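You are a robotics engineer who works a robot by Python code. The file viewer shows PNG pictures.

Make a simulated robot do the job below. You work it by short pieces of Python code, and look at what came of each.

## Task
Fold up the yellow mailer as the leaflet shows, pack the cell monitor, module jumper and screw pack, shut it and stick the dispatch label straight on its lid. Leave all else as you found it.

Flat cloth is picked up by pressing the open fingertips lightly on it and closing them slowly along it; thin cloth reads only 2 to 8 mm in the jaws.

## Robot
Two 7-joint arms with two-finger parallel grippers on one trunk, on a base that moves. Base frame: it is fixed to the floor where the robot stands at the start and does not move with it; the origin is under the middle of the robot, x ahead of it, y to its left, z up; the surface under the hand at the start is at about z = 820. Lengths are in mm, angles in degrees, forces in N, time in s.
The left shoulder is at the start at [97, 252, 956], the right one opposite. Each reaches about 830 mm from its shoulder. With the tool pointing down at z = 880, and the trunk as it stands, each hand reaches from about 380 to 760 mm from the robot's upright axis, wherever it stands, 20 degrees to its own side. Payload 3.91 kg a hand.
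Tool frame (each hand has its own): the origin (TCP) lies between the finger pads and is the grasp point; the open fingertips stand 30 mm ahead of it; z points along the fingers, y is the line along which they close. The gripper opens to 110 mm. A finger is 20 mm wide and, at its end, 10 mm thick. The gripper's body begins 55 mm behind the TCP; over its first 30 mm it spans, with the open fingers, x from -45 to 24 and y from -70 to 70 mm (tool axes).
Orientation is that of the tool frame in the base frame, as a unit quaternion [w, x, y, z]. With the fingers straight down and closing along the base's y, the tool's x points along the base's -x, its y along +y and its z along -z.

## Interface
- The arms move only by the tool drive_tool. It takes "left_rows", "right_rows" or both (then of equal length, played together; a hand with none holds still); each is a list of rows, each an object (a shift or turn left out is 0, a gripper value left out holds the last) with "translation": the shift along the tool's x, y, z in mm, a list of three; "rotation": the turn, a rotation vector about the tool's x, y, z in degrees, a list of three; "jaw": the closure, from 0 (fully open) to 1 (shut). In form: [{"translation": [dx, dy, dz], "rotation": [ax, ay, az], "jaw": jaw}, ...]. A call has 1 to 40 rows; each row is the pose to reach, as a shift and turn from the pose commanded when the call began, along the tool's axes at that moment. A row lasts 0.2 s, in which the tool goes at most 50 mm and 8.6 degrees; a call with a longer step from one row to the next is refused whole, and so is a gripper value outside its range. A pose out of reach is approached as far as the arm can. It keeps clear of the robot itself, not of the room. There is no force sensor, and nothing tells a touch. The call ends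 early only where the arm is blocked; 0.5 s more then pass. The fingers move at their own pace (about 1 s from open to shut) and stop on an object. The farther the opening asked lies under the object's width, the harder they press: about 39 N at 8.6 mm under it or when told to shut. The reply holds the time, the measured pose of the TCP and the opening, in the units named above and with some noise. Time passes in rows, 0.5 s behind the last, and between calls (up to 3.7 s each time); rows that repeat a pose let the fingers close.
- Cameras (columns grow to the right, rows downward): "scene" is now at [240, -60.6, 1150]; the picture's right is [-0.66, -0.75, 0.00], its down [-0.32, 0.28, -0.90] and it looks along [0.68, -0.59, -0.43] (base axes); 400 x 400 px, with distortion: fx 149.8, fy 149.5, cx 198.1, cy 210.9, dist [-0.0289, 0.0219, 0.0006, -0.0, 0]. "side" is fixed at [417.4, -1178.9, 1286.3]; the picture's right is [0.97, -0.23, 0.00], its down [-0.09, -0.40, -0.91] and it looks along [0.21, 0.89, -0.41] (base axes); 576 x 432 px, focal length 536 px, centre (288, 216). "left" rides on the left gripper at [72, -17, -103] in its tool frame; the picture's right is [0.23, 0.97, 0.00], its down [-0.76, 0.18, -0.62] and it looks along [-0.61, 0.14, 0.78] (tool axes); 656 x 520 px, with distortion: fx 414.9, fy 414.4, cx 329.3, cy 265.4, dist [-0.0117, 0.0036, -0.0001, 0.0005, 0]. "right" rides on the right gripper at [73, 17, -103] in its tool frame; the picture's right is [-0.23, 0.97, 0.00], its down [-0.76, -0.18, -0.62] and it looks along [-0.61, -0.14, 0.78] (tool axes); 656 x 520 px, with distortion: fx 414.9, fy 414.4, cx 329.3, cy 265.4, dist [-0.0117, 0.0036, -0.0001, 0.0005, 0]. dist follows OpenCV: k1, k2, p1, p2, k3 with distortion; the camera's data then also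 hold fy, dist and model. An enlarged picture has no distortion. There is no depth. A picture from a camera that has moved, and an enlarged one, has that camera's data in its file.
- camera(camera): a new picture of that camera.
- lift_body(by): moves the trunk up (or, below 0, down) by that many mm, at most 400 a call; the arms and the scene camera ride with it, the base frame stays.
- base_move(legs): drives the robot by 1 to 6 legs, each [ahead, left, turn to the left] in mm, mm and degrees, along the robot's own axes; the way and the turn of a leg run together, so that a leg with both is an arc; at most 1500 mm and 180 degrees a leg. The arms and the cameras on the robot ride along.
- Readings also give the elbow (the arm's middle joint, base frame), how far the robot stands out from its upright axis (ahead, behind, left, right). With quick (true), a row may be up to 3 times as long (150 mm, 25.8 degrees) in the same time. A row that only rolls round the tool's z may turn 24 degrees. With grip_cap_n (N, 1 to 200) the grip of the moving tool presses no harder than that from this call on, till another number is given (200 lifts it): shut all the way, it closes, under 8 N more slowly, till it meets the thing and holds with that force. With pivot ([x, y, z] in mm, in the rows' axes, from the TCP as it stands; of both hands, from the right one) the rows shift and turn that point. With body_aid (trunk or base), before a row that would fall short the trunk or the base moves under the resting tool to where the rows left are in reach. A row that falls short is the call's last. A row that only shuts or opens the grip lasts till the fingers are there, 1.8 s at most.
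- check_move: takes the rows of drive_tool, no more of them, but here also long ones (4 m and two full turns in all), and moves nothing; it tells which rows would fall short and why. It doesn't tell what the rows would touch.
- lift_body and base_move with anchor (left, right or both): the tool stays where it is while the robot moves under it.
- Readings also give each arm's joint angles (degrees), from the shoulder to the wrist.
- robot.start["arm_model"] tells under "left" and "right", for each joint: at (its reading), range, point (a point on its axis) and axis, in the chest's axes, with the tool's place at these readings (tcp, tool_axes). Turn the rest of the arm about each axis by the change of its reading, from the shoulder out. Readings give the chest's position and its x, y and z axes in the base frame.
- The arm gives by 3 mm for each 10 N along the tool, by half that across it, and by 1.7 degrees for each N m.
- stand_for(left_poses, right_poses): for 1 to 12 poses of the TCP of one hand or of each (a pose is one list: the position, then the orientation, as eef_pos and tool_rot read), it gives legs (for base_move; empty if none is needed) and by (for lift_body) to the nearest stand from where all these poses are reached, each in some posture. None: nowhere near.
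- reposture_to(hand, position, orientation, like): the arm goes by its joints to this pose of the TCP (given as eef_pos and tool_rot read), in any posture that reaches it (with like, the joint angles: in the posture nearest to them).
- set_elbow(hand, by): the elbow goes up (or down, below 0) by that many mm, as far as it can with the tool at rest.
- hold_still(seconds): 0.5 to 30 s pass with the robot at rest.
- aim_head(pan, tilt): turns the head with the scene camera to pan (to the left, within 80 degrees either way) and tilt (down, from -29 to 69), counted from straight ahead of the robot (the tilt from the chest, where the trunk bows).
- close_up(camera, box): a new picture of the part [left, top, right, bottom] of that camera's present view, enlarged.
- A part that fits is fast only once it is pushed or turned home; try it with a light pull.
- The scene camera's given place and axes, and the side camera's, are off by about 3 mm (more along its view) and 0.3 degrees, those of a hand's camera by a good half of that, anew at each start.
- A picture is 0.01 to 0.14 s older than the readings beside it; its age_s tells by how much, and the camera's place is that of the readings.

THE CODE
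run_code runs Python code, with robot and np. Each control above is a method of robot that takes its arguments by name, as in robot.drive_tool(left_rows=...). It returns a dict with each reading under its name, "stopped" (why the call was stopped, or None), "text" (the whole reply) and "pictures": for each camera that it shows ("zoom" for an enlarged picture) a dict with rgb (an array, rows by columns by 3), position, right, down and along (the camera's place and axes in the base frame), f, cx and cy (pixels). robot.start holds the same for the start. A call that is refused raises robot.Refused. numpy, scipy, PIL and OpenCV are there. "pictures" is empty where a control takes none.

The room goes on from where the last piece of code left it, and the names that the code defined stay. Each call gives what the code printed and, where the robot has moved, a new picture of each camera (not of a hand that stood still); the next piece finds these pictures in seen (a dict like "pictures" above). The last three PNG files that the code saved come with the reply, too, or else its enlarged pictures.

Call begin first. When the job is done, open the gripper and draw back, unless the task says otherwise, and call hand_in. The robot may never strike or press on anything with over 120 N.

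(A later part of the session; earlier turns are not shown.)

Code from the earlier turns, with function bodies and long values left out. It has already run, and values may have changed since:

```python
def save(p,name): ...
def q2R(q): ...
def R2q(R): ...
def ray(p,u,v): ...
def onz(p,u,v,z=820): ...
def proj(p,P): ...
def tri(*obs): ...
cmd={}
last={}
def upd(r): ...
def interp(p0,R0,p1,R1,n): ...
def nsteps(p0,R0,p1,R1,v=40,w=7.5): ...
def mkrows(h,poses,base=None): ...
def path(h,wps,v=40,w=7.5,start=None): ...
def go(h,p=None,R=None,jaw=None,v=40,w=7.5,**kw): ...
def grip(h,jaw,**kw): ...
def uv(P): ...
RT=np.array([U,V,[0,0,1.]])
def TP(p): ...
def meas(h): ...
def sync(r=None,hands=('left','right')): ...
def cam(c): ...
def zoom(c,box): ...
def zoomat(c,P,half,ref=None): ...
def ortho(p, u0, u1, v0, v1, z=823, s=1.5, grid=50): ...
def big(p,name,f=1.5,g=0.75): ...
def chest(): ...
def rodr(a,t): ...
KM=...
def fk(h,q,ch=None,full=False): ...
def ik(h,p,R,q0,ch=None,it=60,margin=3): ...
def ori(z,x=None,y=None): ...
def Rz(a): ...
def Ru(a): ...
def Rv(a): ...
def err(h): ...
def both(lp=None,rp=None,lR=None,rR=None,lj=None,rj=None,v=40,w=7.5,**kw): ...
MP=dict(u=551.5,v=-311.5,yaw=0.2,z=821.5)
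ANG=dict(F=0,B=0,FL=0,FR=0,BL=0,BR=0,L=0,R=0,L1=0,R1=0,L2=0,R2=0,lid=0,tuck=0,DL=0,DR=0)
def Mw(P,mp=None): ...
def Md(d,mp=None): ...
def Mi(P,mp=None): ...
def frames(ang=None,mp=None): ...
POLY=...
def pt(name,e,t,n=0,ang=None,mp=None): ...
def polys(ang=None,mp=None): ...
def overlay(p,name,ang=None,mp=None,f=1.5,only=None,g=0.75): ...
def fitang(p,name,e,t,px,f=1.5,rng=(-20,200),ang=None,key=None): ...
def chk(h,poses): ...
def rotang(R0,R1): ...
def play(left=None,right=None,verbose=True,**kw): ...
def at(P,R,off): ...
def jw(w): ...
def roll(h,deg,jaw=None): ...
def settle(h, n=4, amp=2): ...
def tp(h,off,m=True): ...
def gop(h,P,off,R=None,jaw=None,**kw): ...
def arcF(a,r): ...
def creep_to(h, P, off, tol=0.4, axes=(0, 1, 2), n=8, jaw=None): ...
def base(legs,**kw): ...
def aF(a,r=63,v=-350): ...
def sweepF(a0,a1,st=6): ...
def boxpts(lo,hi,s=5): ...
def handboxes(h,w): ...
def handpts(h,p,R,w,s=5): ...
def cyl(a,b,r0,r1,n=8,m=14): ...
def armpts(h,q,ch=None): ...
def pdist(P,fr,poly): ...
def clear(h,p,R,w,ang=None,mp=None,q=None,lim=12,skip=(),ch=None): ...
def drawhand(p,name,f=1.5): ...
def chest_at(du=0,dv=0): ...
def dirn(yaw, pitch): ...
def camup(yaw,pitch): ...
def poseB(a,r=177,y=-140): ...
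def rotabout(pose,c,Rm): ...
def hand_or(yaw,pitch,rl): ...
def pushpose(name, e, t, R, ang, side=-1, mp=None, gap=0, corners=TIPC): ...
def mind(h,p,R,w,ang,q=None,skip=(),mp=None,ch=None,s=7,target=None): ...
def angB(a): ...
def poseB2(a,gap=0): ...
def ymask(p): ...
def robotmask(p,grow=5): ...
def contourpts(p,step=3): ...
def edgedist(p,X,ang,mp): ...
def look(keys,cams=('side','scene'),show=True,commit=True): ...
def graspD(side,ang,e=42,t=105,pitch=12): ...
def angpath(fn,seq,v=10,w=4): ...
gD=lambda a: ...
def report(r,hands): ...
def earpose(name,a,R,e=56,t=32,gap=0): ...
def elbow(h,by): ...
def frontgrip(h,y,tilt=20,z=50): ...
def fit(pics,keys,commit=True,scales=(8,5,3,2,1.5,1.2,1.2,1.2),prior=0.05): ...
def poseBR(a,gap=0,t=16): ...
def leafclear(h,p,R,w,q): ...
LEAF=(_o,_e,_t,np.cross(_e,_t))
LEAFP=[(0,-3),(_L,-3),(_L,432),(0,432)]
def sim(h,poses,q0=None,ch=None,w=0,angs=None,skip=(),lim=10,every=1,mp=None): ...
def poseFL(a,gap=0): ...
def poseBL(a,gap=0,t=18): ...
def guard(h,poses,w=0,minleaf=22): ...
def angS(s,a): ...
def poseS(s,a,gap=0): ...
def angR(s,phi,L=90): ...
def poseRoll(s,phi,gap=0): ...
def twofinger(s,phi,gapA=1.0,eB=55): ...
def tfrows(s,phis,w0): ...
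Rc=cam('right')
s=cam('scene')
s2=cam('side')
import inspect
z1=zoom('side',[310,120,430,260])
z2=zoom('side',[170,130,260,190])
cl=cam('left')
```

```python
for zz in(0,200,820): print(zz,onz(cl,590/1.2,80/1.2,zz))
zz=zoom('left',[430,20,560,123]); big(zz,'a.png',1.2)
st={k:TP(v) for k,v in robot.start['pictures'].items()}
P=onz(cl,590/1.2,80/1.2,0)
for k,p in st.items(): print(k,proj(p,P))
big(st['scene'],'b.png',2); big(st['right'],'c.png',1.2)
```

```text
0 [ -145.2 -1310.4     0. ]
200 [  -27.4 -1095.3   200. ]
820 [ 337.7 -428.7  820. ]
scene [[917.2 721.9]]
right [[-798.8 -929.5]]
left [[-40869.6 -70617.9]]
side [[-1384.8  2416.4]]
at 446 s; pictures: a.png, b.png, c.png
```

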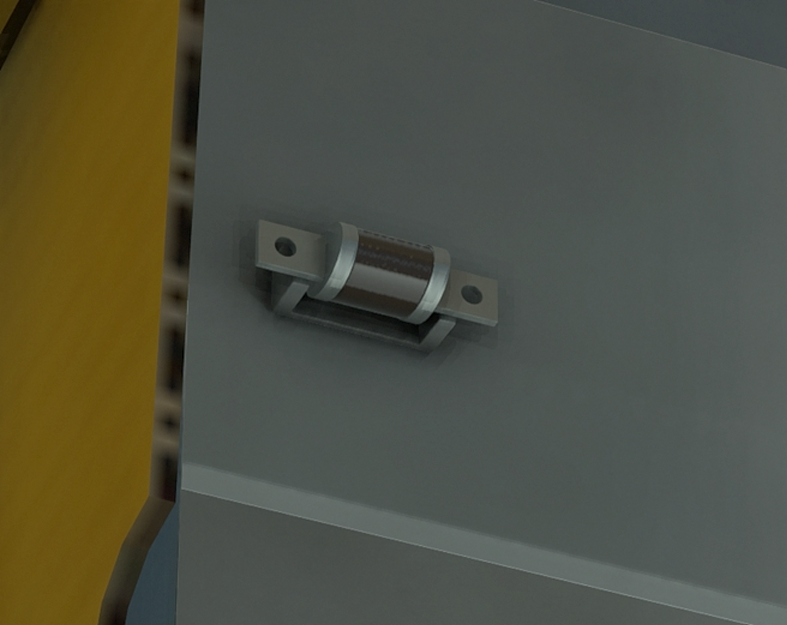

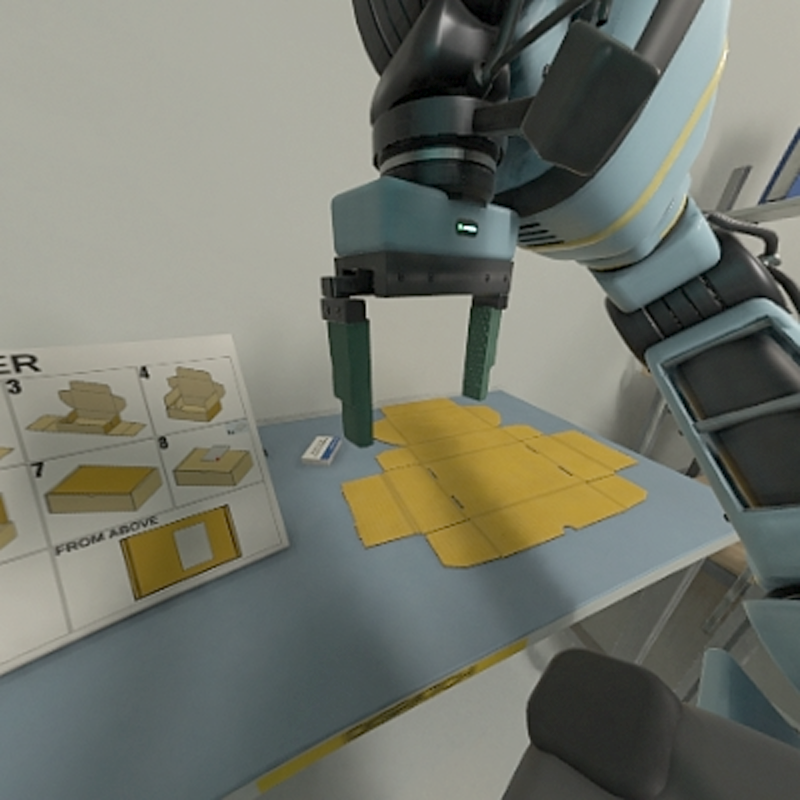

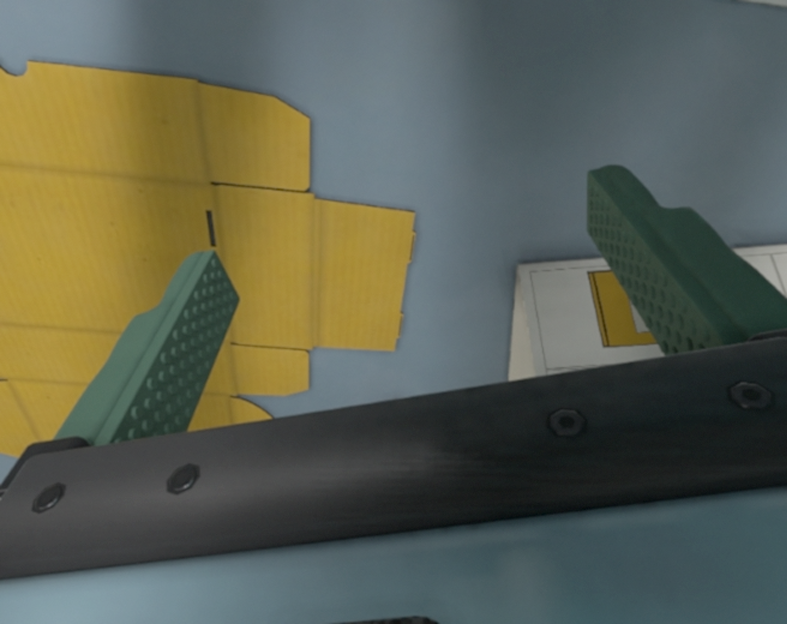

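```python
for k in('chest position','chest axes','stands out','trunk travel left (down, up)','left_joint angles','right_joint angles','left_elbow','right_elbow'): print(k,robot.start[k])
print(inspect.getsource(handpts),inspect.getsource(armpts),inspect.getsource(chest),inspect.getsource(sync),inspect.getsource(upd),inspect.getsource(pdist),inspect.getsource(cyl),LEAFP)
Rl=ori([0,0,-1],x=[0,-1,0])
pl=path('left',[([470,-170,1050],camup(-90,50)),([420,-100,1060],Rl),([420,-60,1060],ori([0,0,-1],x=[1,0,0]))])
sim('left',pl,w=110,every=3,lim=30)
pr=path('right',[([470,-430,1050],camup(90,50)),([400,-500,1060],ori([0,0,-1],x=[0,1,0]))])
sim('right',pr,w=110,every=3,lim=30)
```

```text
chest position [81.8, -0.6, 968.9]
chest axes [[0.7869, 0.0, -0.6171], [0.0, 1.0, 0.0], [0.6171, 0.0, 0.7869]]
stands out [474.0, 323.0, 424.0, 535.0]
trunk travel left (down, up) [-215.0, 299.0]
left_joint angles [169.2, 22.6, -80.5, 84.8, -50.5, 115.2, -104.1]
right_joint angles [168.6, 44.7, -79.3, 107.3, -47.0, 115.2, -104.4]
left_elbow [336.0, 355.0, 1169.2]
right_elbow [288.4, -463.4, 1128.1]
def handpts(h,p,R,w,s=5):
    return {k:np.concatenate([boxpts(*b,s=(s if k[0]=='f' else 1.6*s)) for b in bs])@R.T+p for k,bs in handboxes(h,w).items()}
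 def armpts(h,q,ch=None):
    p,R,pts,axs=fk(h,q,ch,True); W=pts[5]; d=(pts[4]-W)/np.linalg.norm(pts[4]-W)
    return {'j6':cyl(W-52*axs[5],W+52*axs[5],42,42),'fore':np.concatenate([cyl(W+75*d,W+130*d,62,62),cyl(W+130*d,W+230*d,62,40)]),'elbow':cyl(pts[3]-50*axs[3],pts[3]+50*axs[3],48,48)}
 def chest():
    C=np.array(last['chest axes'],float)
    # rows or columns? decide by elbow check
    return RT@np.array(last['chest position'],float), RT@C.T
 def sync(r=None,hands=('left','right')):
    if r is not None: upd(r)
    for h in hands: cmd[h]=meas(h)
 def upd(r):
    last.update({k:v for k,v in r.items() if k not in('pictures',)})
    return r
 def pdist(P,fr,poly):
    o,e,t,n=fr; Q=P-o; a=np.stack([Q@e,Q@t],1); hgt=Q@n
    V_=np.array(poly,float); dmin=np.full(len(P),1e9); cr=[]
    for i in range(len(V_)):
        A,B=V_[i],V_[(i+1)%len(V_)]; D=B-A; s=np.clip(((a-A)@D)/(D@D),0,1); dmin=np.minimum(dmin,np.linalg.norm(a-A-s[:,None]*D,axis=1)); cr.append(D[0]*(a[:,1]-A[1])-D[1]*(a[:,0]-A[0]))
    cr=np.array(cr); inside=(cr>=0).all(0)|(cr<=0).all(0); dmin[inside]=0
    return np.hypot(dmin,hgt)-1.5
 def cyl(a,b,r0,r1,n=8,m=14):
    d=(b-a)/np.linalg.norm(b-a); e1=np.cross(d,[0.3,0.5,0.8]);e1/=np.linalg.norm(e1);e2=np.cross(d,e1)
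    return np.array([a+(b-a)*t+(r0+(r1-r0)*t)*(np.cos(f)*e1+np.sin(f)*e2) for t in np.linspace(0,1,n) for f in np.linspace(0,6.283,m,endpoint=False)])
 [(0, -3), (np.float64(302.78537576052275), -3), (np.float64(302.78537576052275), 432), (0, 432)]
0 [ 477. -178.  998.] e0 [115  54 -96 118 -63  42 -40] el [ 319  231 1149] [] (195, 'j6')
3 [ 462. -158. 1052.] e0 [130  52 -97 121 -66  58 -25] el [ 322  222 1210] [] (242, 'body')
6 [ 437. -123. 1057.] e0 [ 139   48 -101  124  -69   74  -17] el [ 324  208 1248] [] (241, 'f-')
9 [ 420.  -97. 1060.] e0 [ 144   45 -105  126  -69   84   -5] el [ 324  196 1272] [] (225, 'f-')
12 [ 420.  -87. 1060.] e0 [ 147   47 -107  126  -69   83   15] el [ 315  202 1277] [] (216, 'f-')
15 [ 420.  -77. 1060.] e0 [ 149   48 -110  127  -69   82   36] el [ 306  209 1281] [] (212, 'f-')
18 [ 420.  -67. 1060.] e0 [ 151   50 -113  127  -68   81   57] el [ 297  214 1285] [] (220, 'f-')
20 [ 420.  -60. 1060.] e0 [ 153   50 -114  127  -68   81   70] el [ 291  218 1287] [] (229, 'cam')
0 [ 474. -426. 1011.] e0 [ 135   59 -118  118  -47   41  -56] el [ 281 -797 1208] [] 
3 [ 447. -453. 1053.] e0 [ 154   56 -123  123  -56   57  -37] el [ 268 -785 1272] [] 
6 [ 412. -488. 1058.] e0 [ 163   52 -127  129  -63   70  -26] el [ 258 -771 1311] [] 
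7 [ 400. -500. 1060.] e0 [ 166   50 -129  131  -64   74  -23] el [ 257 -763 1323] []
at 446 s; pictures: none, as the robot has not moved
```

```python
pl=path('left',[([470,-170,1030],camup(-90,50)),([440,-100,1030],Rl),([440,-60,1030],ori([0,0,-1],x=[1,0,0])),([400,-60,1030],Rv(25)@ori([0,0,-1],x=[1,0,0]))])
pr=path('right',[([470,-430,1030],camup(90,50)),([420,-470,1030],camup(90,70))])
sim('left',pl,w=110,every=6,lim=30)
play(left=pl,right=pr)
print(last['stands out'])
```

```text
0 [ 475. -176. 1001.] e0 [117  54 -97 119 -65  43 -37] el [ 320  230 1158] [] (202, 'j6')
6 [ 445. -112. 1030.] e0 [ 139   46 -105  123  -73   77  -16] el [ 334  197 1249] [] (215, 'f-')
12 [ 440.  -83. 1030.] e0 [ 144   46 -111  124  -73   80   21] el [ 324  199 1265] [] (186, 'f-')
18 [ 440.  -63. 1030.] e0 [ 147   49 -115  125  -73   79   62] el [ 309  211 1272] [] (194, 'f-')
23 [ 400.  -60. 1030.] e0 [ 143   46 -116  117  -52   89   62] el [ 325  200 1261] [] (183, 'cam')
left pos [ 400.8  -58.7 1030.5] err [0.8 1.3 0.5] ang 0.3 w 109.8 j [ 141   47 -114  116  -53   90   62] el [ 328  202 1261]
right pos [ 418.7 -472.7 1029. ] err [-1.3 -2.7 -1. ] ang 0.1 w 109.4 j [ 148   60 -118  129  -67   63  -29] el [ 261 -800 1251]
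[504.0, 283.0, 549.0, 598.0]
at 451 s; pictures: scene, right, left, side
```

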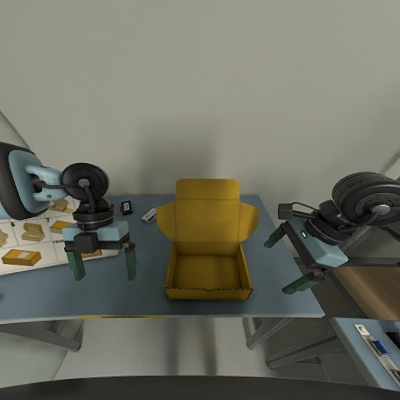

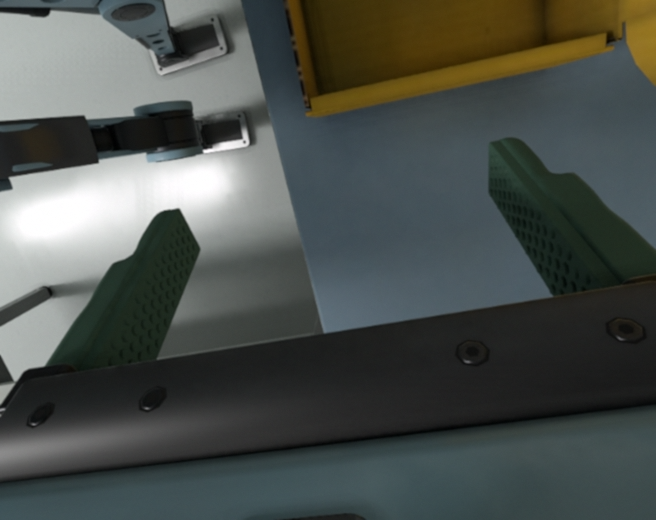

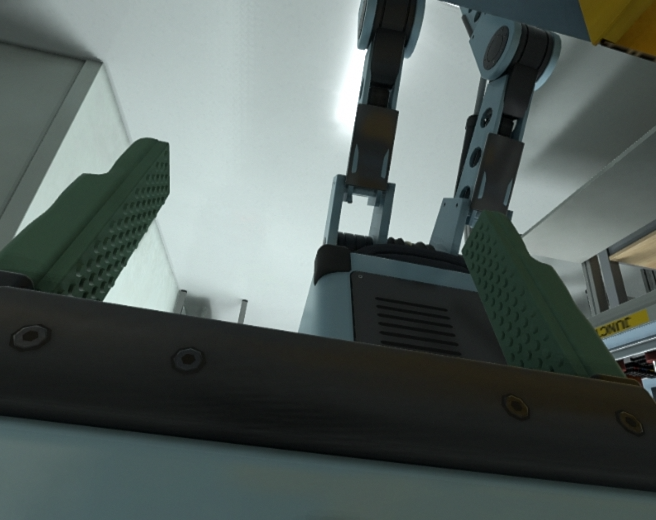

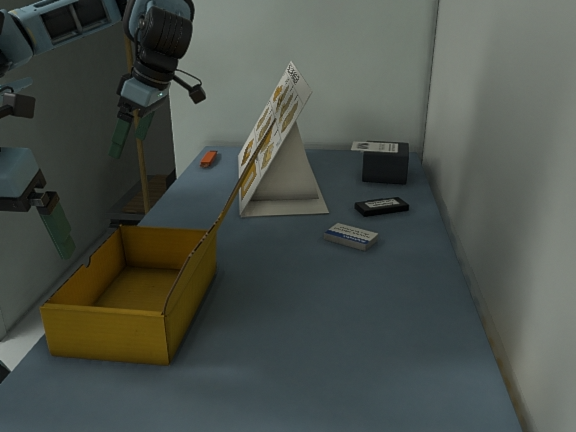

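```python
go('left',[400,-60,1030],Rv(50)@ori([0,0,-1],x=[1,0,0])); A1=cam('left'); big(A1,'a.png',1.3)
go('left',[420,-60,940],Rv(50)@ori([0,0,-1],x=[1,0,0])); A2=cam('left'); big(A2,'b.png',1.3)
```

```text
left pos [ 400.8  -58.3 1030.3] err [0.8 1.7 0.3] ang 0.3 w 109.8 j [ 133   40 -115  102  -38  103   56] el [ 359  172 1230]
left pos [419.8 -60.4 939.9] err [-0.2 -0.4 -0.1] ang 0.1 w 109.8 j [ 123   36 -118   94  -45   98   49] el [ 380  154 1183]
at 454 s; pictures: scene, left, side, a.png, b.png
```

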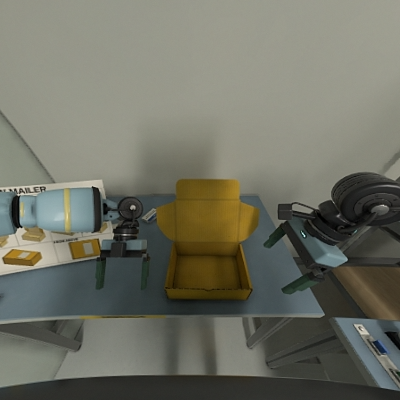

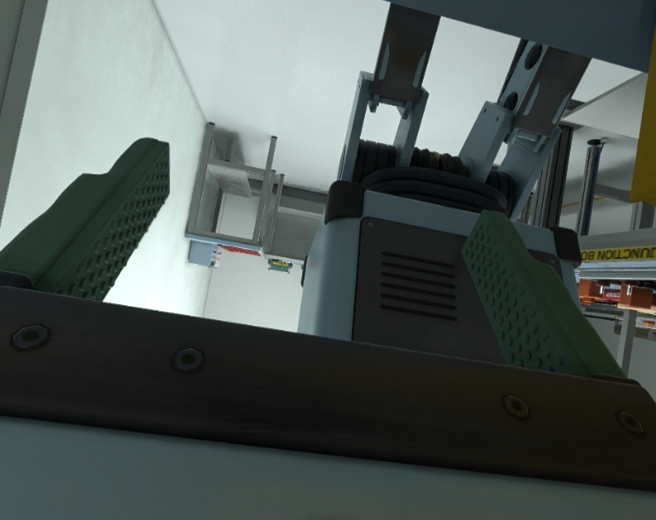

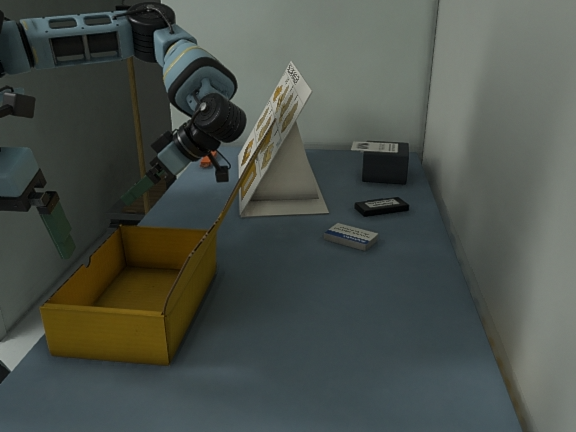

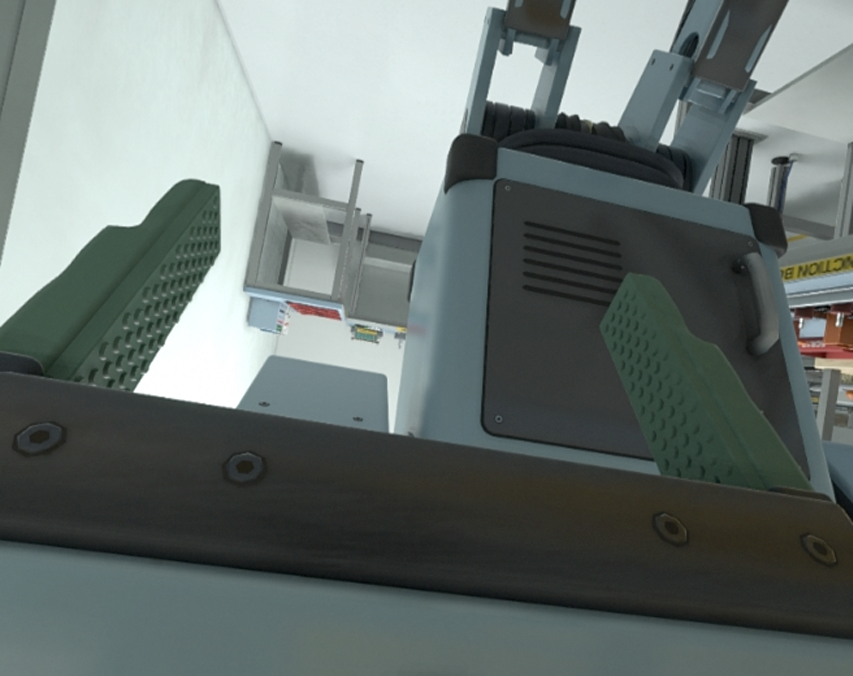

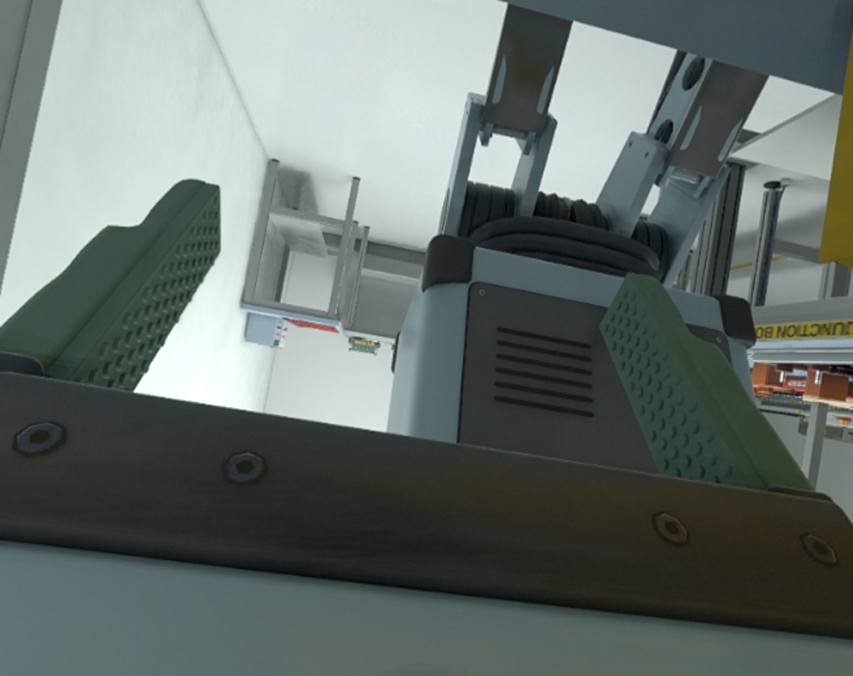

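```python
f=1.3
for nm,a,b in[('screwL',(507,188),(482,293)),('screwR',(749,244),(718,339)),('cornerL',(461,135),(437,238)),('cornerR',(778,211),(748,301)),('thighL',(489,9),(467,95)),('thighR',(657,51),(633,134)),('vent',(525,287),(496,398))]:
    X,e=tri((A1,a[0]/f,a[1]/f),(A2,b[0]/f,b[1]/f)); print(nm,X,e,'rel base',X-np.array([39,-269,0]))
print(chest())
```

```text
screwL [  80.  -148.2  878.2] [0.5, 0.5] rel base [ 41.  120.8 878.2]
screwR [  71.8 -387.9  876. ] [0.3, 0.3] rel base [  32.8 -118.9  876. ]
cornerL [  60.  -103.   833.4] [0.1, 0.1] rel base [ 21.  166.  833.4]
cornerR [  45.3 -434.2  827. ] [0.2, 0.2] rel base [   6.3 -165.2  827. ]
thighL [ -45.2 -122.2  641. ] [1.3, 1.3] rel base [-84.2 146.8 641. ]
thighR [ -38.  -321.   641.5] [0.4, 0.4] rel base [-77.  -52.  641.5]
vent [ 120.  -165.9  966.5] [0.2, 0.2] rel base [ 81.  103.1 966.5]
(array([  76.7, -270.5, 1167.5]), array([[ 0.9,  0. ,  0.4],
       [-0. ,  1. , -0. ],
       [-0.4,  0. ,  0.9]]))
at 454 s; pictures: none, as the robot has not moved
```

```python
def bpose():
    b=last['robot x, y, heading']; return (RT@np.array([b[0],b[1],0.]))[:2], b[2]+19.6
def ch_for(u,v,hd,dz=0):
    b,h0=bpose(); c,C=chest(); rel=Rz(-h0)@(c-np.array([b[0],b[1],0])); return (np.array([u,v,dz])+Rz(hd)@rel, Rz(hd-h0)@C)
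print(bpose(),ch_for(215,-63,45))
s2=cam('side')
# rear strut of the stand
o,e,t,n=LEAF
top=o+e*302.8
att=None
for ee in np.arange(100,300,5):
    P=o+e*ee; x,y=proj(s2,P)[0]
    if y<=122.5: att=P; break
print('attach',att,ee)
foot=np.array([757,96,820.]); e2=(att-foot); e2-=t*(e2@t); L2=np.linalg.norm(e2); e2/=L2
STRUT=(foot,e2,t,np.cross(e2,t)); STRUTP=[(0,-3),(L2,-3),(L2,432),(0,432)]
def leafclear(h,p,R,w,q,ch=None):
    G=handpts(h,p,R,w,10); G.update(armpts(h,q,ch)); pts=fk(h,q,ch,full=True)[2]; G['up']=cyl(pts[1],pts[3],60,55)
    return min((round(float(min(pdist(P,LEAF,LEAFP).min(),pdist(P,STRUT,STRUTP).min()))),k) for k,P in G.items())
def boxclear(h,p,R,w,q,ch=None,names=('lid','tuck','DL','DR','L','R','F','B')):
    G=handpts(h,p,R,w,10); G.update(armpts(h,q,ch)); pts=fk(h,q,ch,full=True)[2]; G['up']=cyl(pts[1],pts[3],60,55); F=frames()
    return min((round(float(pdist(P,F[nm],POLY[nm]).min())),k,nm) for k,P in G.items() for nm in names)
def swivels(h,p,R,ch,n=14,seed=0):
    rs=np.random.RandomState(seed); out=[]
    for i in range(n):
        q0=np.array([rs.uniform(60,165),rs.uniform(10,90),rs.uniform(-140,-20),rs.uniform(40,120),rs.uniform(-110,20),rs.uniform(20,100),rs.uniform(-150,150)])
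        q,e=ik(h,p,R,q0,ch,it=80)
        if e<1: out.append(q)
    return out
CM=np.array([873,128,853.])
res=[]
for hd,ub in((0,270),(30,230),(45,215)):
  for vb in(-100,0,100,200):
    ch=ch_for(ub,vb,hd)
    for pitch in(75,90):
      for rl in(0,180):
        R=hand_or(24,pitch,rl); p=at([873,128,823],R,[0,0,30])
        best=None
        for q in swivels('right',p,R,ch,6):
            a=leafclear('right',p,R,80,q,ch); b=boxclear('right',p,R,80,q,ch,('tuck','DL'))
            s=min(a[0],b[0])
            if best is None or s>best[0]: best=(s,a,b,np.round(q).astype(int),np.round(fk('right',q,ch,True)[2][3]))
        if best: print(hd,ub,vb,pitch,rl,best)
```

```text
(array([  38.8, -269.1]), -0.1999999999999993) (array([ 242.7,  -37.2, 1167.5]), array([[ 0.6, -0.7,  0.3],
       [ 0.6,  0.7,  0.3],
       [-0.4,  0. ,  0.9]]))
attach [ 684.9   72.5 1024.9] 235
0 270 0 75 0 (14, (14, 'fore'), (22, 'elbow', 'tuck'), array([ 104,  -17,  -99,   39, -101,   66,   35]), array([ 630., -130., 1097.]))
0 270 0 75 180 (14, (14, 'fore'), (19, 'elbow', 'DL'), array([ 103,  -17,  -97,   39, -103,   67, -145]), array([ 630., -130., 1095.]))
0 270 100 75 0 (15, (15, 'fore'), (49, 'elbow', 'tuck'), array([ 117,    0, -120,   65,  -85,   53,   43]), array([ 659., -126., 1161.]))
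0 270 100 75 180 (16, (16, 'fore'), (46, 'elbow', 'tuck'), array([ 117,    0, -119,   65,  -86,   53, -137]), array([ 659., -127., 1159.]))
0 270 100 90 0 (22, (22, 'fore'), (47, 'elbow', 'DL'), array([106,  -9, -99,  37, -89,  78,  23]), array([ 645.,  -71., 1104.]))
0 270 100 90 180 (20, (20, 'fore'), (34, 'elbow', 'DL'), array([ 104,   -9,  -93,   37,  -96,   81, -157]), array([ 644.,  -73., 1096.]))
0 270 200 75 0 (14, (18, 'fore'), (14, 'elbow', 'tuck'), array([ 106,   20,  -98,   78, -106,   65,   39]), array([ 645., -139., 1106.]))
0 270 200 75 180 (12, (12, 'fore'), (57, 'elbow', 'tuck'), array([ 119,   16, -120,   78,  -90,   51, -139]), array([ 654., -117., 1169.]))
0 270 200 90 0 (28, (28, 'fore'), (51, 'elbow', 'DL'), array([107,  10, -99,  59, -91,  77,  26]), array([ 655.,  -81., 1110.]))
0 270 200 90 180 (26, (26, 'fore'), (28, 'elbow', 'DL'), array([ 103,   10,  -91,   58,  -99,   82, -155]), array([ 652.,  -82., 1091.]))
30 230 -100 75 0 (27, (27, 'fore'), (30, 'up', 'tuck'), array([ 119,   10, -126,   59,  -80,   53,   55]), array([ 709., -152., 1165.]))
30 230 -100 75 180 (21, (21, 'cam'), (25, 'up', 'tuck'), array([ 117,   10, -123,   59,  -83,   55, -124]), array([ 711., -156., 1158.]))
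30 230 -100 90 0 (36, (37, 'fore'), (36, 'up', 'tuck'), array([105,  -1, -97,  23, -87,  79,  30]), array([ 672.,  -99., 1102.]))
30 230 -100 90 180 (35, (38, 'fore'), (35, 'elbow', 'DL'), array([ 104,    0,  -91,   23,  -93,   80, -150]), array([ 672., -100., 1098.]))
30 230 0 75 0 (35, (35, 'fore'), (35, 'up', 'tuck'), array([ 121,   29, -122,   81,  -94,   54,   62]), array([ 737., -157., 1175.]))
30 230 0 75 180 (21, (21, 'cam'), (42, 'up', 'tuck'), array([ 122,   28, -125,   81,  -92,   52, -117]), array([ 736., -153., 1182.]))
30 230 0 90 0 (39, (59, 'fore'), (39, 'up', 'tuck'), array([ 117,   23, -118,   63,  -75,   67,   42]), array([ 732., -122., 1157.]))
30 230 0 90 180 (42, (58, 'cam'), (42, 'up', 'tuck'), array([ 117,   22, -120,   63,  -74,   66, -138]), array([ 732., -121., 1159.]))
30 230 100 75 0 (34, (34, 'fore'), (45, 'up', 'tuck'), array([ 122,   45, -122,   95, -102,   54,   61]), array([ 733., -156., 1175.]))
30 230 100 75 180 (21, (21, 'cam'), (53, 'up', 'tuck'), array([ 124,   44, -126,   95, -100,   52, -118]), array([ 733., -150., 1185.]))
30 230 100 90 0 (56, (61, 'fore'), (56, 'elbow', 'tuck'), array([ 120,   39, -119,   80,  -81,   65,   43]), array([ 738., -120., 1168.]))
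30 230 100 90 180 (58, (58, 'cam'), (62, 'elbow', 'tuck'), array([ 121,   39, -122,   80,  -79,   64, -137]), array([ 738., -117., 1173.]))
30 230 200 75 0 (27, (27, 'fore'), (41, 'up', 'tuck'), array([ 122,   62, -121,  103, -106,   55,   53]), array([ 701., -147., 1167.]))
30 230 200 75 180 (21, (21, 'cam'), (48, 'up', 'tuck'), array([ 125,   61, -126,  103, -105,   53, -126]), array([ 702., -144., 1175.]))
30 230 200 90 0 (52, (52, 'fore'), (59, 'elbow', 'tuck'), array([ 121,   55, -120,   90,  -86,   66,   39]), array([ 718., -108., 1168.]))
30 230 200 90 180 (53, (53, 'fore'), (67, 'elbow', 'tuck'), array([ 123,   54, -123,   90,  -85,   64, -141]), array([ 719., -105., 1174.]))
45 215 -100 75 0 (32, (42, 'fore'), (32, 'up', 'tuck'), array([ 120,   37, -122,   79,  -94,   56,   67]), array([ 759., -166., 1171.]))
45 215 -100 75 180 (21, (21, 'cam'), (37, 'up', 'tuck'), array([ 122,   35, -126,   79,  -92,   54, -113]), array([ 758., -160., 1181.]))
45 215 -100 90 0 (31, (66, 'fore'), (31, 'up', 'tuck'), array([ 116,   31, -118,   60,  -74,   67,   47]), array([ 750., -132., 1154.]))
45 215 -100 90 180 (33, (58, 'cam'), (33, 'up', 'tuck'), array([ 117,   30, -121,   60,  -72,   66, -134]), array([ 750., -130., 1158.]))
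45 215 0 75 0 (39, (44, 'fore'), (39, 'up', 'tuck'), array([ 122,   54, -122,   96, -104,   57,   69]), array([ 767., -167., 1172.]))
45 215 0 75 180 (21, (21, 'cam'), (46, 'up', 'tuck'), array([ 126,   53, -128,   96, -102,   54, -111]), array([ 766., -160., 1184.]))
45 215 0 90 0 (68, (72, 'fore'), (68, 'up', 'tuck'), array([ 128,   45, -134,   81,  -73,   58,   48]), array([ 765., -117., 1197.]))
45 215 0 90 180 (51, (58, 'cam'), (51, 'up', 'tuck'), array([ 122,   48, -123,   81,  -80,   64, -130]), array([ 767., -131., 1174.]))
45 215 100 75 0 (38, (39, 'fore'), (38, 'elbow', 'tuck'), array([ 124,   71, -123,  107, -109,   58,   63]), array([ 743., -165., 1164.]))
45 215 100 75 180 (21, (21, 'cam'), (43, 'up', 'tuck'), array([ 127,   71, -128,  107, -108,   57, -116]), array([ 744., -162., 1170.]))
45 215 100 90 0 (54, (68, 'fore'), (54, 'elbow', 'tuck'), array([ 122,   65, -120,   93,  -88,   66,   48]), array([ 755., -130., 1165.]))
45 215 100 90 180 (58, (58, 'cam'), (60, 'elbow', 'tuck'), array([ 125,   64, -124,   93,  -87,   65, -133]), array([ 756., -127., 1172.]))
45 215 200 75 0 (16, (27, 'fore'), (16, 'elbow', 'tuck'), array([ 139,   89, -137,  112, -111,   59,   51]), array([ 692., -151., 1150.]))
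45 215 200 75 180 (21, (21, 'cam'), (220, 'j6', 'DL'), array([-20, 144, -22, 112,  65,  -2,  94]), array([ 724.,   61., 1325.]))
45 215 200 90 0 (48, (53, 'fore'), (48, 'elbow', 'tuck'), array([ 127,   81, -124,  100,  -92,   68,   40]), array([ 719., -113., 1159.]))
45 215 200 90 180 (48, (53, 'fore'), (48, 'elbow', 'tuck'), array([ 127,   81, -124,  100,  -92,   68, -141]), array([ 719., -113., 1159.]))
at 454 s; pictures: none, as the robot has not moved
```

```python
for px in[(162,10),(166,100),(170,150)]:
    o,d=ray(s2,*px); print([o+d*(v-o[1])/d[1] for v in(570,620,700)])
for px in[(46,0),(0,175),(20,0),(0,75)]:
    o,d=ray(A2,*px); print('A2',[o+d*(v-o[1])/d[1] for v in(570,620,700)])
b,h0=bpose()
Rt_=camup(-20,20); Pt=np.array([b[0]+420,b[1]+200,1060.])
for q in swivels('left',Pt,Rt_,None,6): print(np.round(q),np.round(fk('left',q,full=True)[2][3]))
q,e=ik('left',Pt,Rt_,[20,5,0,120,0,0,0]); print(np.round(q),e,np.round(fk('left',q,full=True)[2][[3,5]]))
pl=path('left',[([440,-60,1050],ori([0,0,-1],x=[1,0,0])),(Pt+[20,0,0],camup(-20,50)),(Pt,Rt_)])
sim('left',pl,w=110,every=3,lim=30)
```

```text
[array([ 265.1,  570. , 1203.9]), array([ 248.1,  620. , 1201.3]), array([ 220.9,  700. , 1197. ])]
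[array([252.7, 570. , 954.5]), array([235.3, 620. , 943.8]), array([207.5, 700. , 926.6])]
[array([250.7, 570. , 800.7]), array([233.3, 620. , 784.9]), array([205.4, 700. , 759.7])]
A2 [array([-478.3,  570. ,  424.3]), array([-561.8,  620. ,  381.4]), array([-695.4,  700. ,  312.8])]
A2 [array([-449.3,  570. ,  845.7]), array([-530.4,  620. ,  837.2]), array([-660.2,  700. ,  823.5])]
A2 [array([-396.5,  570. ,  479.7]), array([-473.3,  620. ,  441.3]), array([-596.3,  700. ,  379.9])]
A2 [array([-385.8,  570. ,  648.9]), array([-461.7,  620. ,  624.3]), array([-583.3,  700. ,  584.9])]
[  70.   71.  -48.  141.   36.  -47. -127.] 64.84979587672531 [[ 203.  289. 1083.]
 [ 361.   28. 1129.]]
0 [423. -60. 956.] e0 [ 126   38 -118   99  -48   95   52] el [ 371  166 1203] [] (108, 'cam')
3 [ 431.  -60. 1003.] e0 [ 138   44 -115  112  -59   86   60] el [ 338  194 1248] [] (154, 'cam')
6 [ 440.  -60. 1050.] e0 [ 147   49 -113  124  -71   81   69] el [ 304  214 1278] [] (209, 'cam')
9 [ 459.  -65. 1055.] e0 [ 149   55 -113  133  -90   72   68] el [ 281  236 1270] [] (183, 'f-')
12 [ 479.  -69. 1060.] e0 [ 146   62 -114  141 -114   62   68] el [ 259  260 1245] [] (167, 'f-')
13 [ 474.  -69. 1060.] e18 [ 142   64 -111  141 -120   60   67] el [ 254  268 1227] [] (172, 'f-')
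14 [ 469.  -69. 1060.] e36 [ 132   67 -103  141 -126   58   65] el [ 247  277 1198] [] (175, 'f-')
15 [ 464.  -69. 1060.] e53 [ 116   71  -90  141 -134   53   62] el [ 233  286 1162] [] (179, 'f-')
16 [ 459.  -69. 1060.] e65 [  91   75  -72  141 -149   43   62] el [ 206  295 1122] [] (182, 'f-')
at 454 s; pictures: none, as the robot has not moved
```

```python
def jsim(h,q0,q1,n=8,ch=None,w=110):
    for s in np.linspace(0,1,n+1):
        q=np.array(q0)*(1-s)+np.array(q1)*s; p,R,pts,ax=fk(h,q,ch,True)
        print('%.2f'%s,np.round(p),'z',np.round(R[:,2],2),'el',np.round(pts[3]),'wr',np.round(pts[5]),leafclear(h,p,R,w,q,ch),boxclear(h,p,R,w,q,ch),[c for c in clear(h,p,R,w,q=q,ch=ch,lim=60) if 'table' in c])
go('left',[440,-60,1050],ori([0,0,-1],x=[1,0,0]))
qT=[55,5,-25,125,-50,10,60]
jsim('left',last['left_joint angles'],qT)
jsim('left',qT,qT,1,ch_for(220,70,35))
```

```text
left pos [ 440.   -58.2 1049.5] err [ 0.   1.8 -0.5] ang 0.3 w 109.8 j [ 150   49 -115  124  -70   80   68] el [ 299  213 1278]
0.00 [ 440.  -58. 1050.] z [ 0. -0. -1.] el [ 300.  214. 1280.] wr [ 440.  -58. 1240.] (208, 'cam') (129, 'f+', 'L') []
0.12 [ 421. -146. 1037.] z [-0.1 -0.2 -1. ] el [ 341.  189. 1250.] wr [ 435. -104. 1221.] (247, 'f-') (118, 'f-', 'L') []
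0.25 [ 386. -229. 1042.] z [-0.2 -0.5 -0.9] el [ 373.  162. 1207.] wr [ 425. -142. 1206.] (270, 'elbow') (82, 'f-', 'F') []
0.38 [ 348. -298. 1071.] z [-0.3 -0.7 -0.7] el [ 394.  134. 1155.] wr [ 413. -171. 1196.] (233, 'elbow') (112, 'f-', 'F') []
0.50 [ 319. -343. 1123.] z [-0.5 -0.8 -0.4] el [ 402.  106. 1096.] wr [ 404. -188. 1191.] (207, 'elbow') (172, 'f-', 'F') []
0.62 [ 315. -360. 1188.] z [-0.5 -0.9  0. ] el [ 395.   78. 1035.] wr [ 402. -191. 1186.] (195, 'elbow') (178, 'fore', 'L') []
0.75 [ 342. -344. 1250.] z [-0.3 -0.8  0.4] el [372.  51. 976.] wr [ 407. -182. 1176.] (197, 'elbow') (147, 'fore', 'L') []
0.88 [ 398. -297. 1287.] z [-0.1 -0.7  0.7] el [335.  24. 922.] wr [ 417. -161. 1156.] (199, 'elbow') (115, 'fore', 'L') []
1.00 [ 470. -223. 1281.] z [ 0.2 -0.5  0.8] el [286.  -3. 878.] wr [ 427. -130. 1121.] (230, 'fore') (90, 'fore', 'L') []
0.00 [ 546.  356. 1281.] z [ 0.5 -0.3  0.8] el [269. 430. 878.] wr [ 457.  407. 1121.] (88, 'cam') (483, 'f-', 'DL') []
1.00 [ 546.  356. 1281.] z [ 0.5 -0.3  0.8] el [269. 430. 878.] wr [ 457.  407. 1121.] (88, 'cam') (483, 'f-', 'DL') []
at 456 s; pictures: scene, left, side
```

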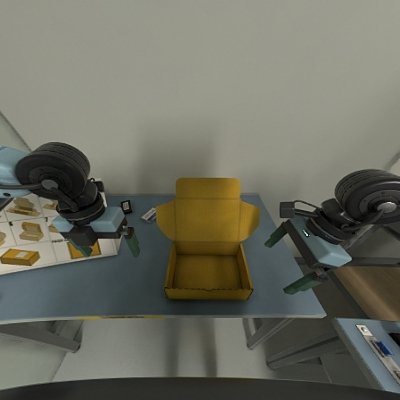

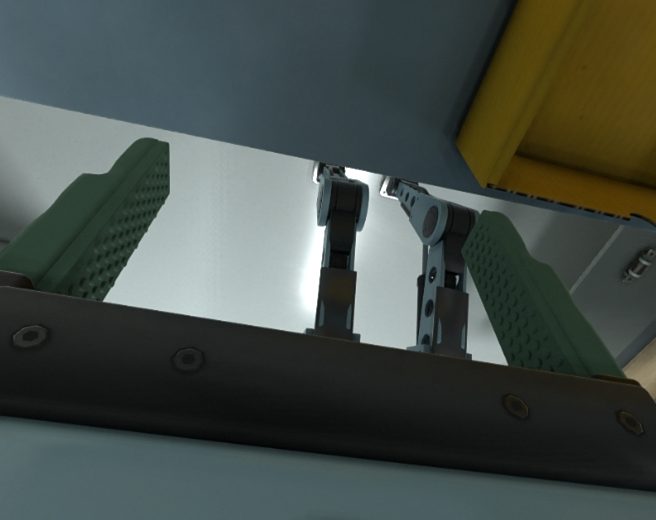

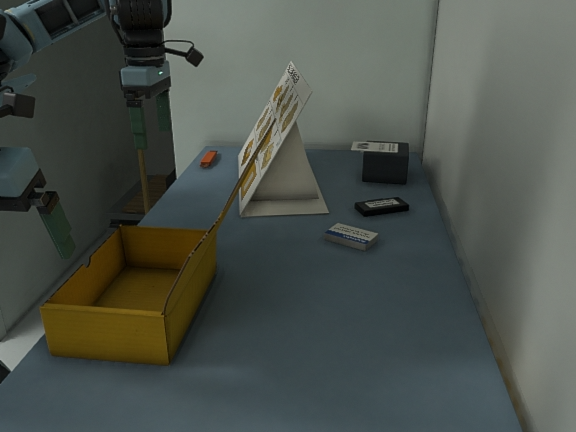

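```python
R0=camup(0,60); p0=np.array([520,0,1130.])
q=sim('left',path('left',[(p0,R0)]),w=110,every=3,lim=30)
qT=[42,3,-15,130,-60,0,60]
jsim('left',q,qT)
jsim('left',qT,qT,1,ch_for(220,70,35))
```

```text
0 [ 460.  -45. 1070.] e0 [ 153   52 -115  124  -74   80   67] el [ 286  224 1284] [] (196, 'f-')
3 [ 520.    0. 1130.] e0 [ 159   59 -114  123  -91   76   63] el [ 248  252 1278] [] (162, 'f-')
0.00 [ 520.    0. 1130.] z [ 0.5  0.  -0.9] el [ 248.  252. 1278.] wr [ 425.    0. 1295.] (162, 'f-') (151, 'f+', 'DL') []
0.12 [ 506. -108. 1102.] z [ 0.4 -0.3 -0.9] el [ 301.  225. 1258.] wr [ 430.  -55. 1268.] (189, 'f-') (132, 'f-', 'DL') []
0.25 [ 465. -209. 1089.] z [ 0.2 -0.6 -0.8] el [ 346.  195. 1217.] wr [ 425. -103. 1241.] (281, 'f-') (131, 'f-', 'L') []
0.38 [ 411. -290. 1106.] z [-0.  -0.8 -0.6] el [ 378.  163. 1158.] wr [ 415. -138. 1219.] (244, 'elbow') (138, 'f-', 'F') []
0.50 [ 367. -337. 1153.] z [-0.2 -0.9 -0.3] el [ 390.  129. 1089.] wr [ 405. -158. 1203.] (209, 'elbow') (185, 'f-', 'F') []
0.62 [ 355. -343. 1217.] z [-0.2 -1.   0.2] el [ 380.   94. 1015.] wr [ 402. -161. 1187.] (196, 'elbow') (182, 'fore', 'L') []
0.75 [ 383. -305. 1270.] z [-0.1 -0.8  0.6] el [346.  60. 944.] wr [ 405. -148. 1165.] (200, 'elbow') (143, 'fore', 'L') []
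0.88 [ 444. -231. 1282.] z [ 0.2 -0.6  0.8] el [292.  25. 885.] wr [ 410. -122. 1130.] (223, 'elbow') (109, 'fore', 'L') []
1.00 [ 507. -129. 1233.] z [ 0.5 -0.2  0.8] el [221. -10. 843.] wr [ 407.  -85. 1077.] (233, 'fore') (93, 'fore', 'L') []
0.00 [ 522.  454. 1233.] z [0.6 0.1 0.8] el [219. 387. 843.] wr [ 415.  433. 1077.] (81, 'cam') (521, 'up', 'L') []
1.00 [ 522.  454. 1233.] z [0.6 0.1 0.8] el [219. 387. 843.] wr [ 415.  433. 1077.] (81, 'cam') (521, 'up', 'L') []
at 456 s; pictures: none, as the robot has not moved
```

```python
pl=path('left',[(p0,R0),([600,-20,1220],camup(0,10))])
sim('left',pl,w=110,every=3,lim=30)
play(left=pl)
elbow('left',-400)
print(last['stands out'])
```

```text
0 [ 460.  -45. 1070.] e0 [ 153   52 -115  124  -74   80   67] el [ 286  224 1284] [] (196, 'f-')
3 [ 520.    0. 1130.] e0 [ 159   59 -114  123  -91   76   63] el [ 248  252 1278] [] (162, 'f-')
6 [ 554.   -9. 1169.] e0 [ 159   60 -114  128 -113   69   73] el [ 245  255 1277] [] (153, 'f-')
9 [ 589.  -17. 1207.] e0 [ 155   59 -114  129 -140   66   86] el [ 255  252 1270] [] (149, 'f-')
10 [ 600.  -20. 1220.] e0 [ 153   58 -114  129 -150   66   90] el [ 262  249 1266] [] (153, 'f-')
left pos [ 600.9  -19.3 1221.4] err [0.9 0.7 1.4] ang 0.3 w 109.8 j [ 143   60 -103  129 -151   68   85] el [ 267  255 1241]
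left elbow [ 343.  154. 1006.] [  78.   33.  -21.  129. -163.   90.   35.] None err [0.1 1.3 0.5]
[593.0, 284.0, 498.0, 598.0]
at 461 s; pictures: scene, left, side
```

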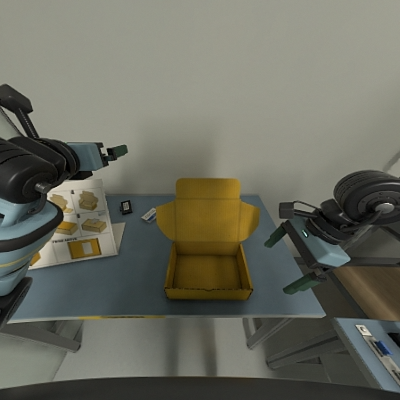

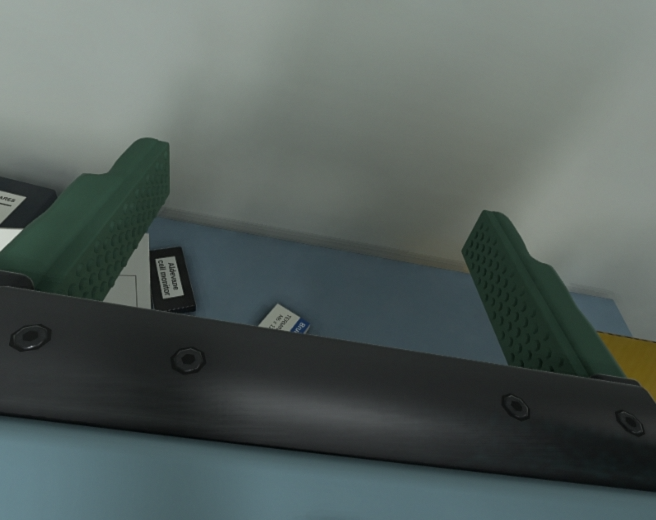

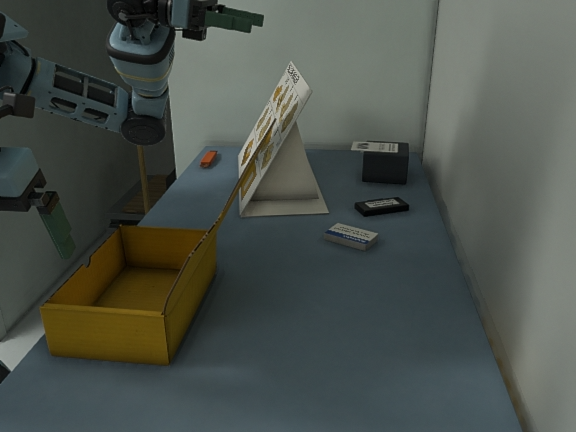

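```python
qT=[48,3,-18,130,-150,20,35]
jsim('left',last['left_joint angles'],qT,4)
jsim('left',qT,qT,1,ch_for(220,70,35))
def repos(h,q,ch=None):
    p,R=fk(h,q); r=upd(robot.reposture_to(hand=h,position=[float(x) for x in RT.T@p],orientation=R2q(RT.T@R),like=[float(x) for x in q])); cmd[h]=(p,R)
    print(h,r['stopped'],'j',np.round(r[h+'_joint angles']),'el',np.round(RT@r[h+'_elbow']),'err',err(h)); return r
```

```text
0.00 [ 599.  -20. 1221.] z [ 1.  -0.  -0.2] el [ 342.  151. 1005.] wr [ 412.  -19. 1254.] (154, 'f-') (176, 'f+', 'tuck') []
0.25 [ 600. -101. 1206.] z [ 0.9 -0.3 -0. ] el [335. 113. 961.] wr [ 420.  -41. 1215.] (175, 'f-') (145, 'f+', 'tuck') []
0.50 [ 581. -161. 1207.] z [ 0.8 -0.5  0.2] el [316.  73. 920.] wr [ 421.  -62. 1177.] (214, 'elbow') (127, 'f-', 'tuck') []
0.75 [ 552. -192. 1218.] z [ 0.7 -0.6  0.4] el [288.  31. 885.] wr [ 417.  -82. 1142.] (225, 'fore') (129, 'f-', 'tuck') []
1.00 [ 525. -189. 1232.] z [ 0.6 -0.5  0.6] el [253. -12. 859.] wr [ 409. -100. 1110.] (240, 'fore') (95, 'fore', 'L') []
0.00 [ 571.  416. 1232.] z [ 0.8 -0.   0.6] el [247. 403. 859.] wr [ 425.  421. 1110.] (100, 'body') (524, 'j6', 'DL') []
1.00 [ 571.  416. 1232.] z [ 0.8 -0.   0.6] el [247. 403. 859.] wr [ 425.  421. 1110.] (100, 'body') (524, 'j6', 'DL') []
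at 461 s; pictures: none, as the robot has not moved
```

```python
repos('left',qT)
def rel2(p,R,st):
    # pose at stance st -> same arm pose at the present stance
    b,h0=bpose(); Q=Rz(h0-st[2]); return np.array([b[0],b[1],0])+Q@(np.array(p,float)-[st[0],st[1],0]),Q@R
def sim2(h,poses,q0=None,ch=None,w=110,every=2):
    q=np.array(q0 if q0 is not None else last[h+'_joint angles'],float)
    for i,ps in enumerate(poses):
        q,e=ik(h,ps[0],ps[1],q,ch)
        if i%every==0 or i==len(poses)-1 or e>1:
            print(i,np.round(ps[0]),'e%.0f'%e,np.round(q).astype(int),'el',np.round(fk(h,q,ch,True)[2][3]).astype(int),leafclear(h,ps[0],ps[1],w,q,ch),boxclear(h,ps[0],ps[1],w,q,ch))
    return q
SA=(220,70,35); chA=ch_for(*SA)
PA,RA=np.array([820,-20,1120.]),camup(24,55)
pc,Rc=rel2(PA,RA,SA); print(pc)
q=sim2('right',path('right',[(pc,Rc)]),every=4)
RM=camup(24,90)
q=sim2('right',path('right',[([870,60,1020],RM),([873,128,960],RM),([873,128,853],RM)],start=(PA,RA)),q,chA,w=85)
```

```text
Traceback (most recent call last):
  File "code99", line 1, in <module>
    repos('left',qT)
    ~~~~~^^^^^^^^^^^
  File "code98", line 5, in repos
    p,R=fk(h,q); r=upd(robot.reposture_to(hand=h,position=[float(x) for x in RT.T@p],orientation=R2q(RT.T@R),like=[float(x) for x in q])); cmd[h]=(p,R)
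                       ~~~~~~~~~~~~~~~~~~^^^^^^^^^^^^^^^^^^^^^^^^^^^^^^^^^^^^^^^^^^^^^^^^^^^^^^^^^^^^^^^^^^^^^^^^^^^^^^^^^^^^^^^^^^^^^^^
Refused: it found no way there; nothing moved
at 461 s; pictures: scene, side
```

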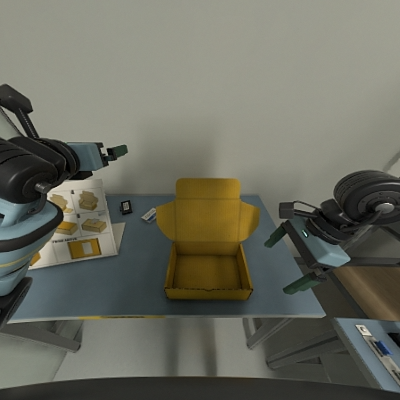

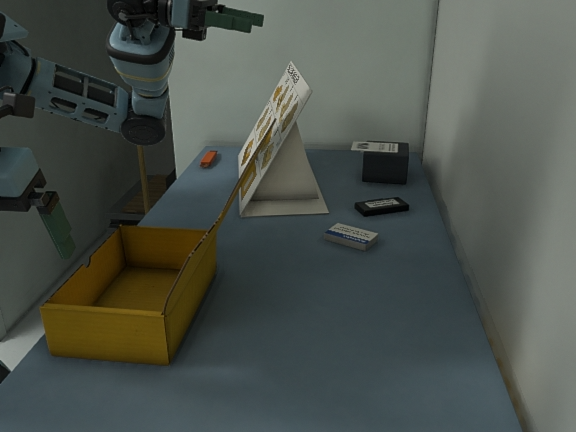

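```python
def rel2(p,R,st):
    b,h0=bpose(); Q=Rz(h0-st[2]); return np.array([b[0],b[1],0])+Q@(np.array(p,float)-[st[0],st[1],0]),Q@R
def sim2(h,poses,q0=None,ch=None,w=110,every=2):
    q=np.array(q0 if q0 is not None else last[h+'_joint angles'],float)
    for i,ps in enumerate(poses):
        q,e=ik(h,ps[0],ps[1],q,ch)
        if i%every==0 or i==len(poses)-1 or e>1:
            print(i,np.round(ps[0]),'e%.0f'%e,np.round(q).astype(int),'el',np.round(fk(h,q,ch,True)[2][3]).astype(int),leafclear(h,ps[0],ps[1],w,q,ch),boxclear(h,ps[0],ps[1],w,q,ch))
    return q
qT=[52,8,-18,128,-130,25,35]
p,R=fk('left',qT); pl=path('left',[(p,R)]); sim2('left',pl,every=3)
play(left=pl); 
el=RT@last['left_elbow']; elbow('left',875-el[2])
SA=(220,70,35); chA=ch_for(*SA)
jsim('left',last['left_joint angles'],last['left_joint angles'],1,chA)
PA,RA=np.array([820,-20,1120.]),camup(24,55)
pc,Rc=rel2(PA,RA,SA); print(pc)
q=sim2('right',path('right',[(pc,Rc)]),every=4)
RM=camup(24,90)
q=sim2('right',path('right',[([870,60,1020],RM),([873,128,960],RM),([873,128,853],RM)],start=(PA,RA)),q,chA,w=85)
```

```text
0 [ 594.  -35. 1221.] e0 [  76   31  -19  130 -161   87   38] el [339 145 994] (155, 'f-') (173, 'f+', 'tuck')
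3 [ 575.  -82. 1223.] e0 [  68   26  -13  134 -155   74   43] el [326 117 954] (181, 'f-') (187, 'f+', 'tuck')
6 [ 557. -128. 1225.] e0 [  61   19  -12  134 -149   57   45] el [306  80 914] (221, 'elbow') (156, 'f-', 'tuck')
9 [ 538. -174. 1227.] e0 [  55   12  -14  132 -141   38   43] el [284  42 885] (226, 'fore') (140, 'f-', 'tuck')
11 [ 526. -205. 1229.] e0 [  53   11  -20  128 -133   23   40] el [275  31 877] (222, 'fore') (119, 'fore', 'L')
left pos [ 524.7 -205.4 1228.9] err [-0.8 -0.2  0.3] ang 0.3 w 109.8 j [  52   10  -20  128 -133   23   39] el [276  27 876]
left elbow [276.  27. 876.] [  53.   10.  -20.  128. -133.   23.   39.] None err [-0.7 -0.4  0.2]
0.00 [ 580.  401. 1229.] z [ 0.8 -0.2  0.6] el [242. 448. 875.] wr [ 429.  439. 1121.] (90, 'f-') (526, 'body', 'DL') []
1.00 [ 580.  401. 1229.] z [ 0.8 -0.2  0.6] el [242. 448. 875.] wr [ 429.  439. 1121.] (90, 'f-') (526, 'body', 'DL') []
[ 477.2 -688.5 1120. ]
0 [ 424. -486. 1036.] e0 [ 152   63 -120  130  -68   63  -23] el [ 243 -808 1248] (554, 'f+') (115, 'f+', 'DR')
4 [ 440. -548. 1062.] e0 [ 160   75 -123  133  -78   66    0] el [ 182 -839 1220] (602, 'f-') (144, 'f+', 'DR')
8 [ 457. -610. 1088.] e0 [ 165   83 -122  133  -89   73   24] el [ 148 -851 1194] (640, 'f-') (184, 'f-', 'DR')
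12 [ 473. -673. 1114.] e0 [ 167   85 -120  130  -99   82   48] el [ 139 -853 1188] (699, 'f-') (193, 'f-', 'DR')
13 [ 477. -688. 1120.] e0 [ 167   85 -120  128 -101   84   53] el [ 139 -853 1189] (715, 'f-') (202, 'f-', 'DR')
0 [ 830.   -4. 1100.] e0 [ 164   79 -122  123  -96   82   53] el [ 655 -329 1211] (80, 'body') (69, 'elbow', 'tuck')
2 [ 850.   28. 1060.] e0 [ 156   67 -125  109  -85   79   49] el [ 687 -275 1243] (76, 'body') (89, 'up', 'tuck')
4 [ 870.   60. 1020.] e0 [ 146   54 -125   92  -72   81   41] el [ 717 -205 1250] (101, 'body') (89, 'up', 'tuck')
6 [872. 105. 980.] e0 [ 139   47 -125   87  -72   75   43] el [ 731 -160 1240] (105, 'body') (90, 'up', 'tuck')
8 [873. 128. 924.] e0 [ 133   43 -126   83  -74   69   44] el [ 740 -131 1217] (79, 'fore') (83, 'up', 'tuck')
10 [873. 128. 853.] e0 [ 125   41 -127   80  -76   62   44] el [ 745 -116 1182] (65, 'fore') (66, 'up', 'tuck')
at 464 s; pictures: scene, left, side
```

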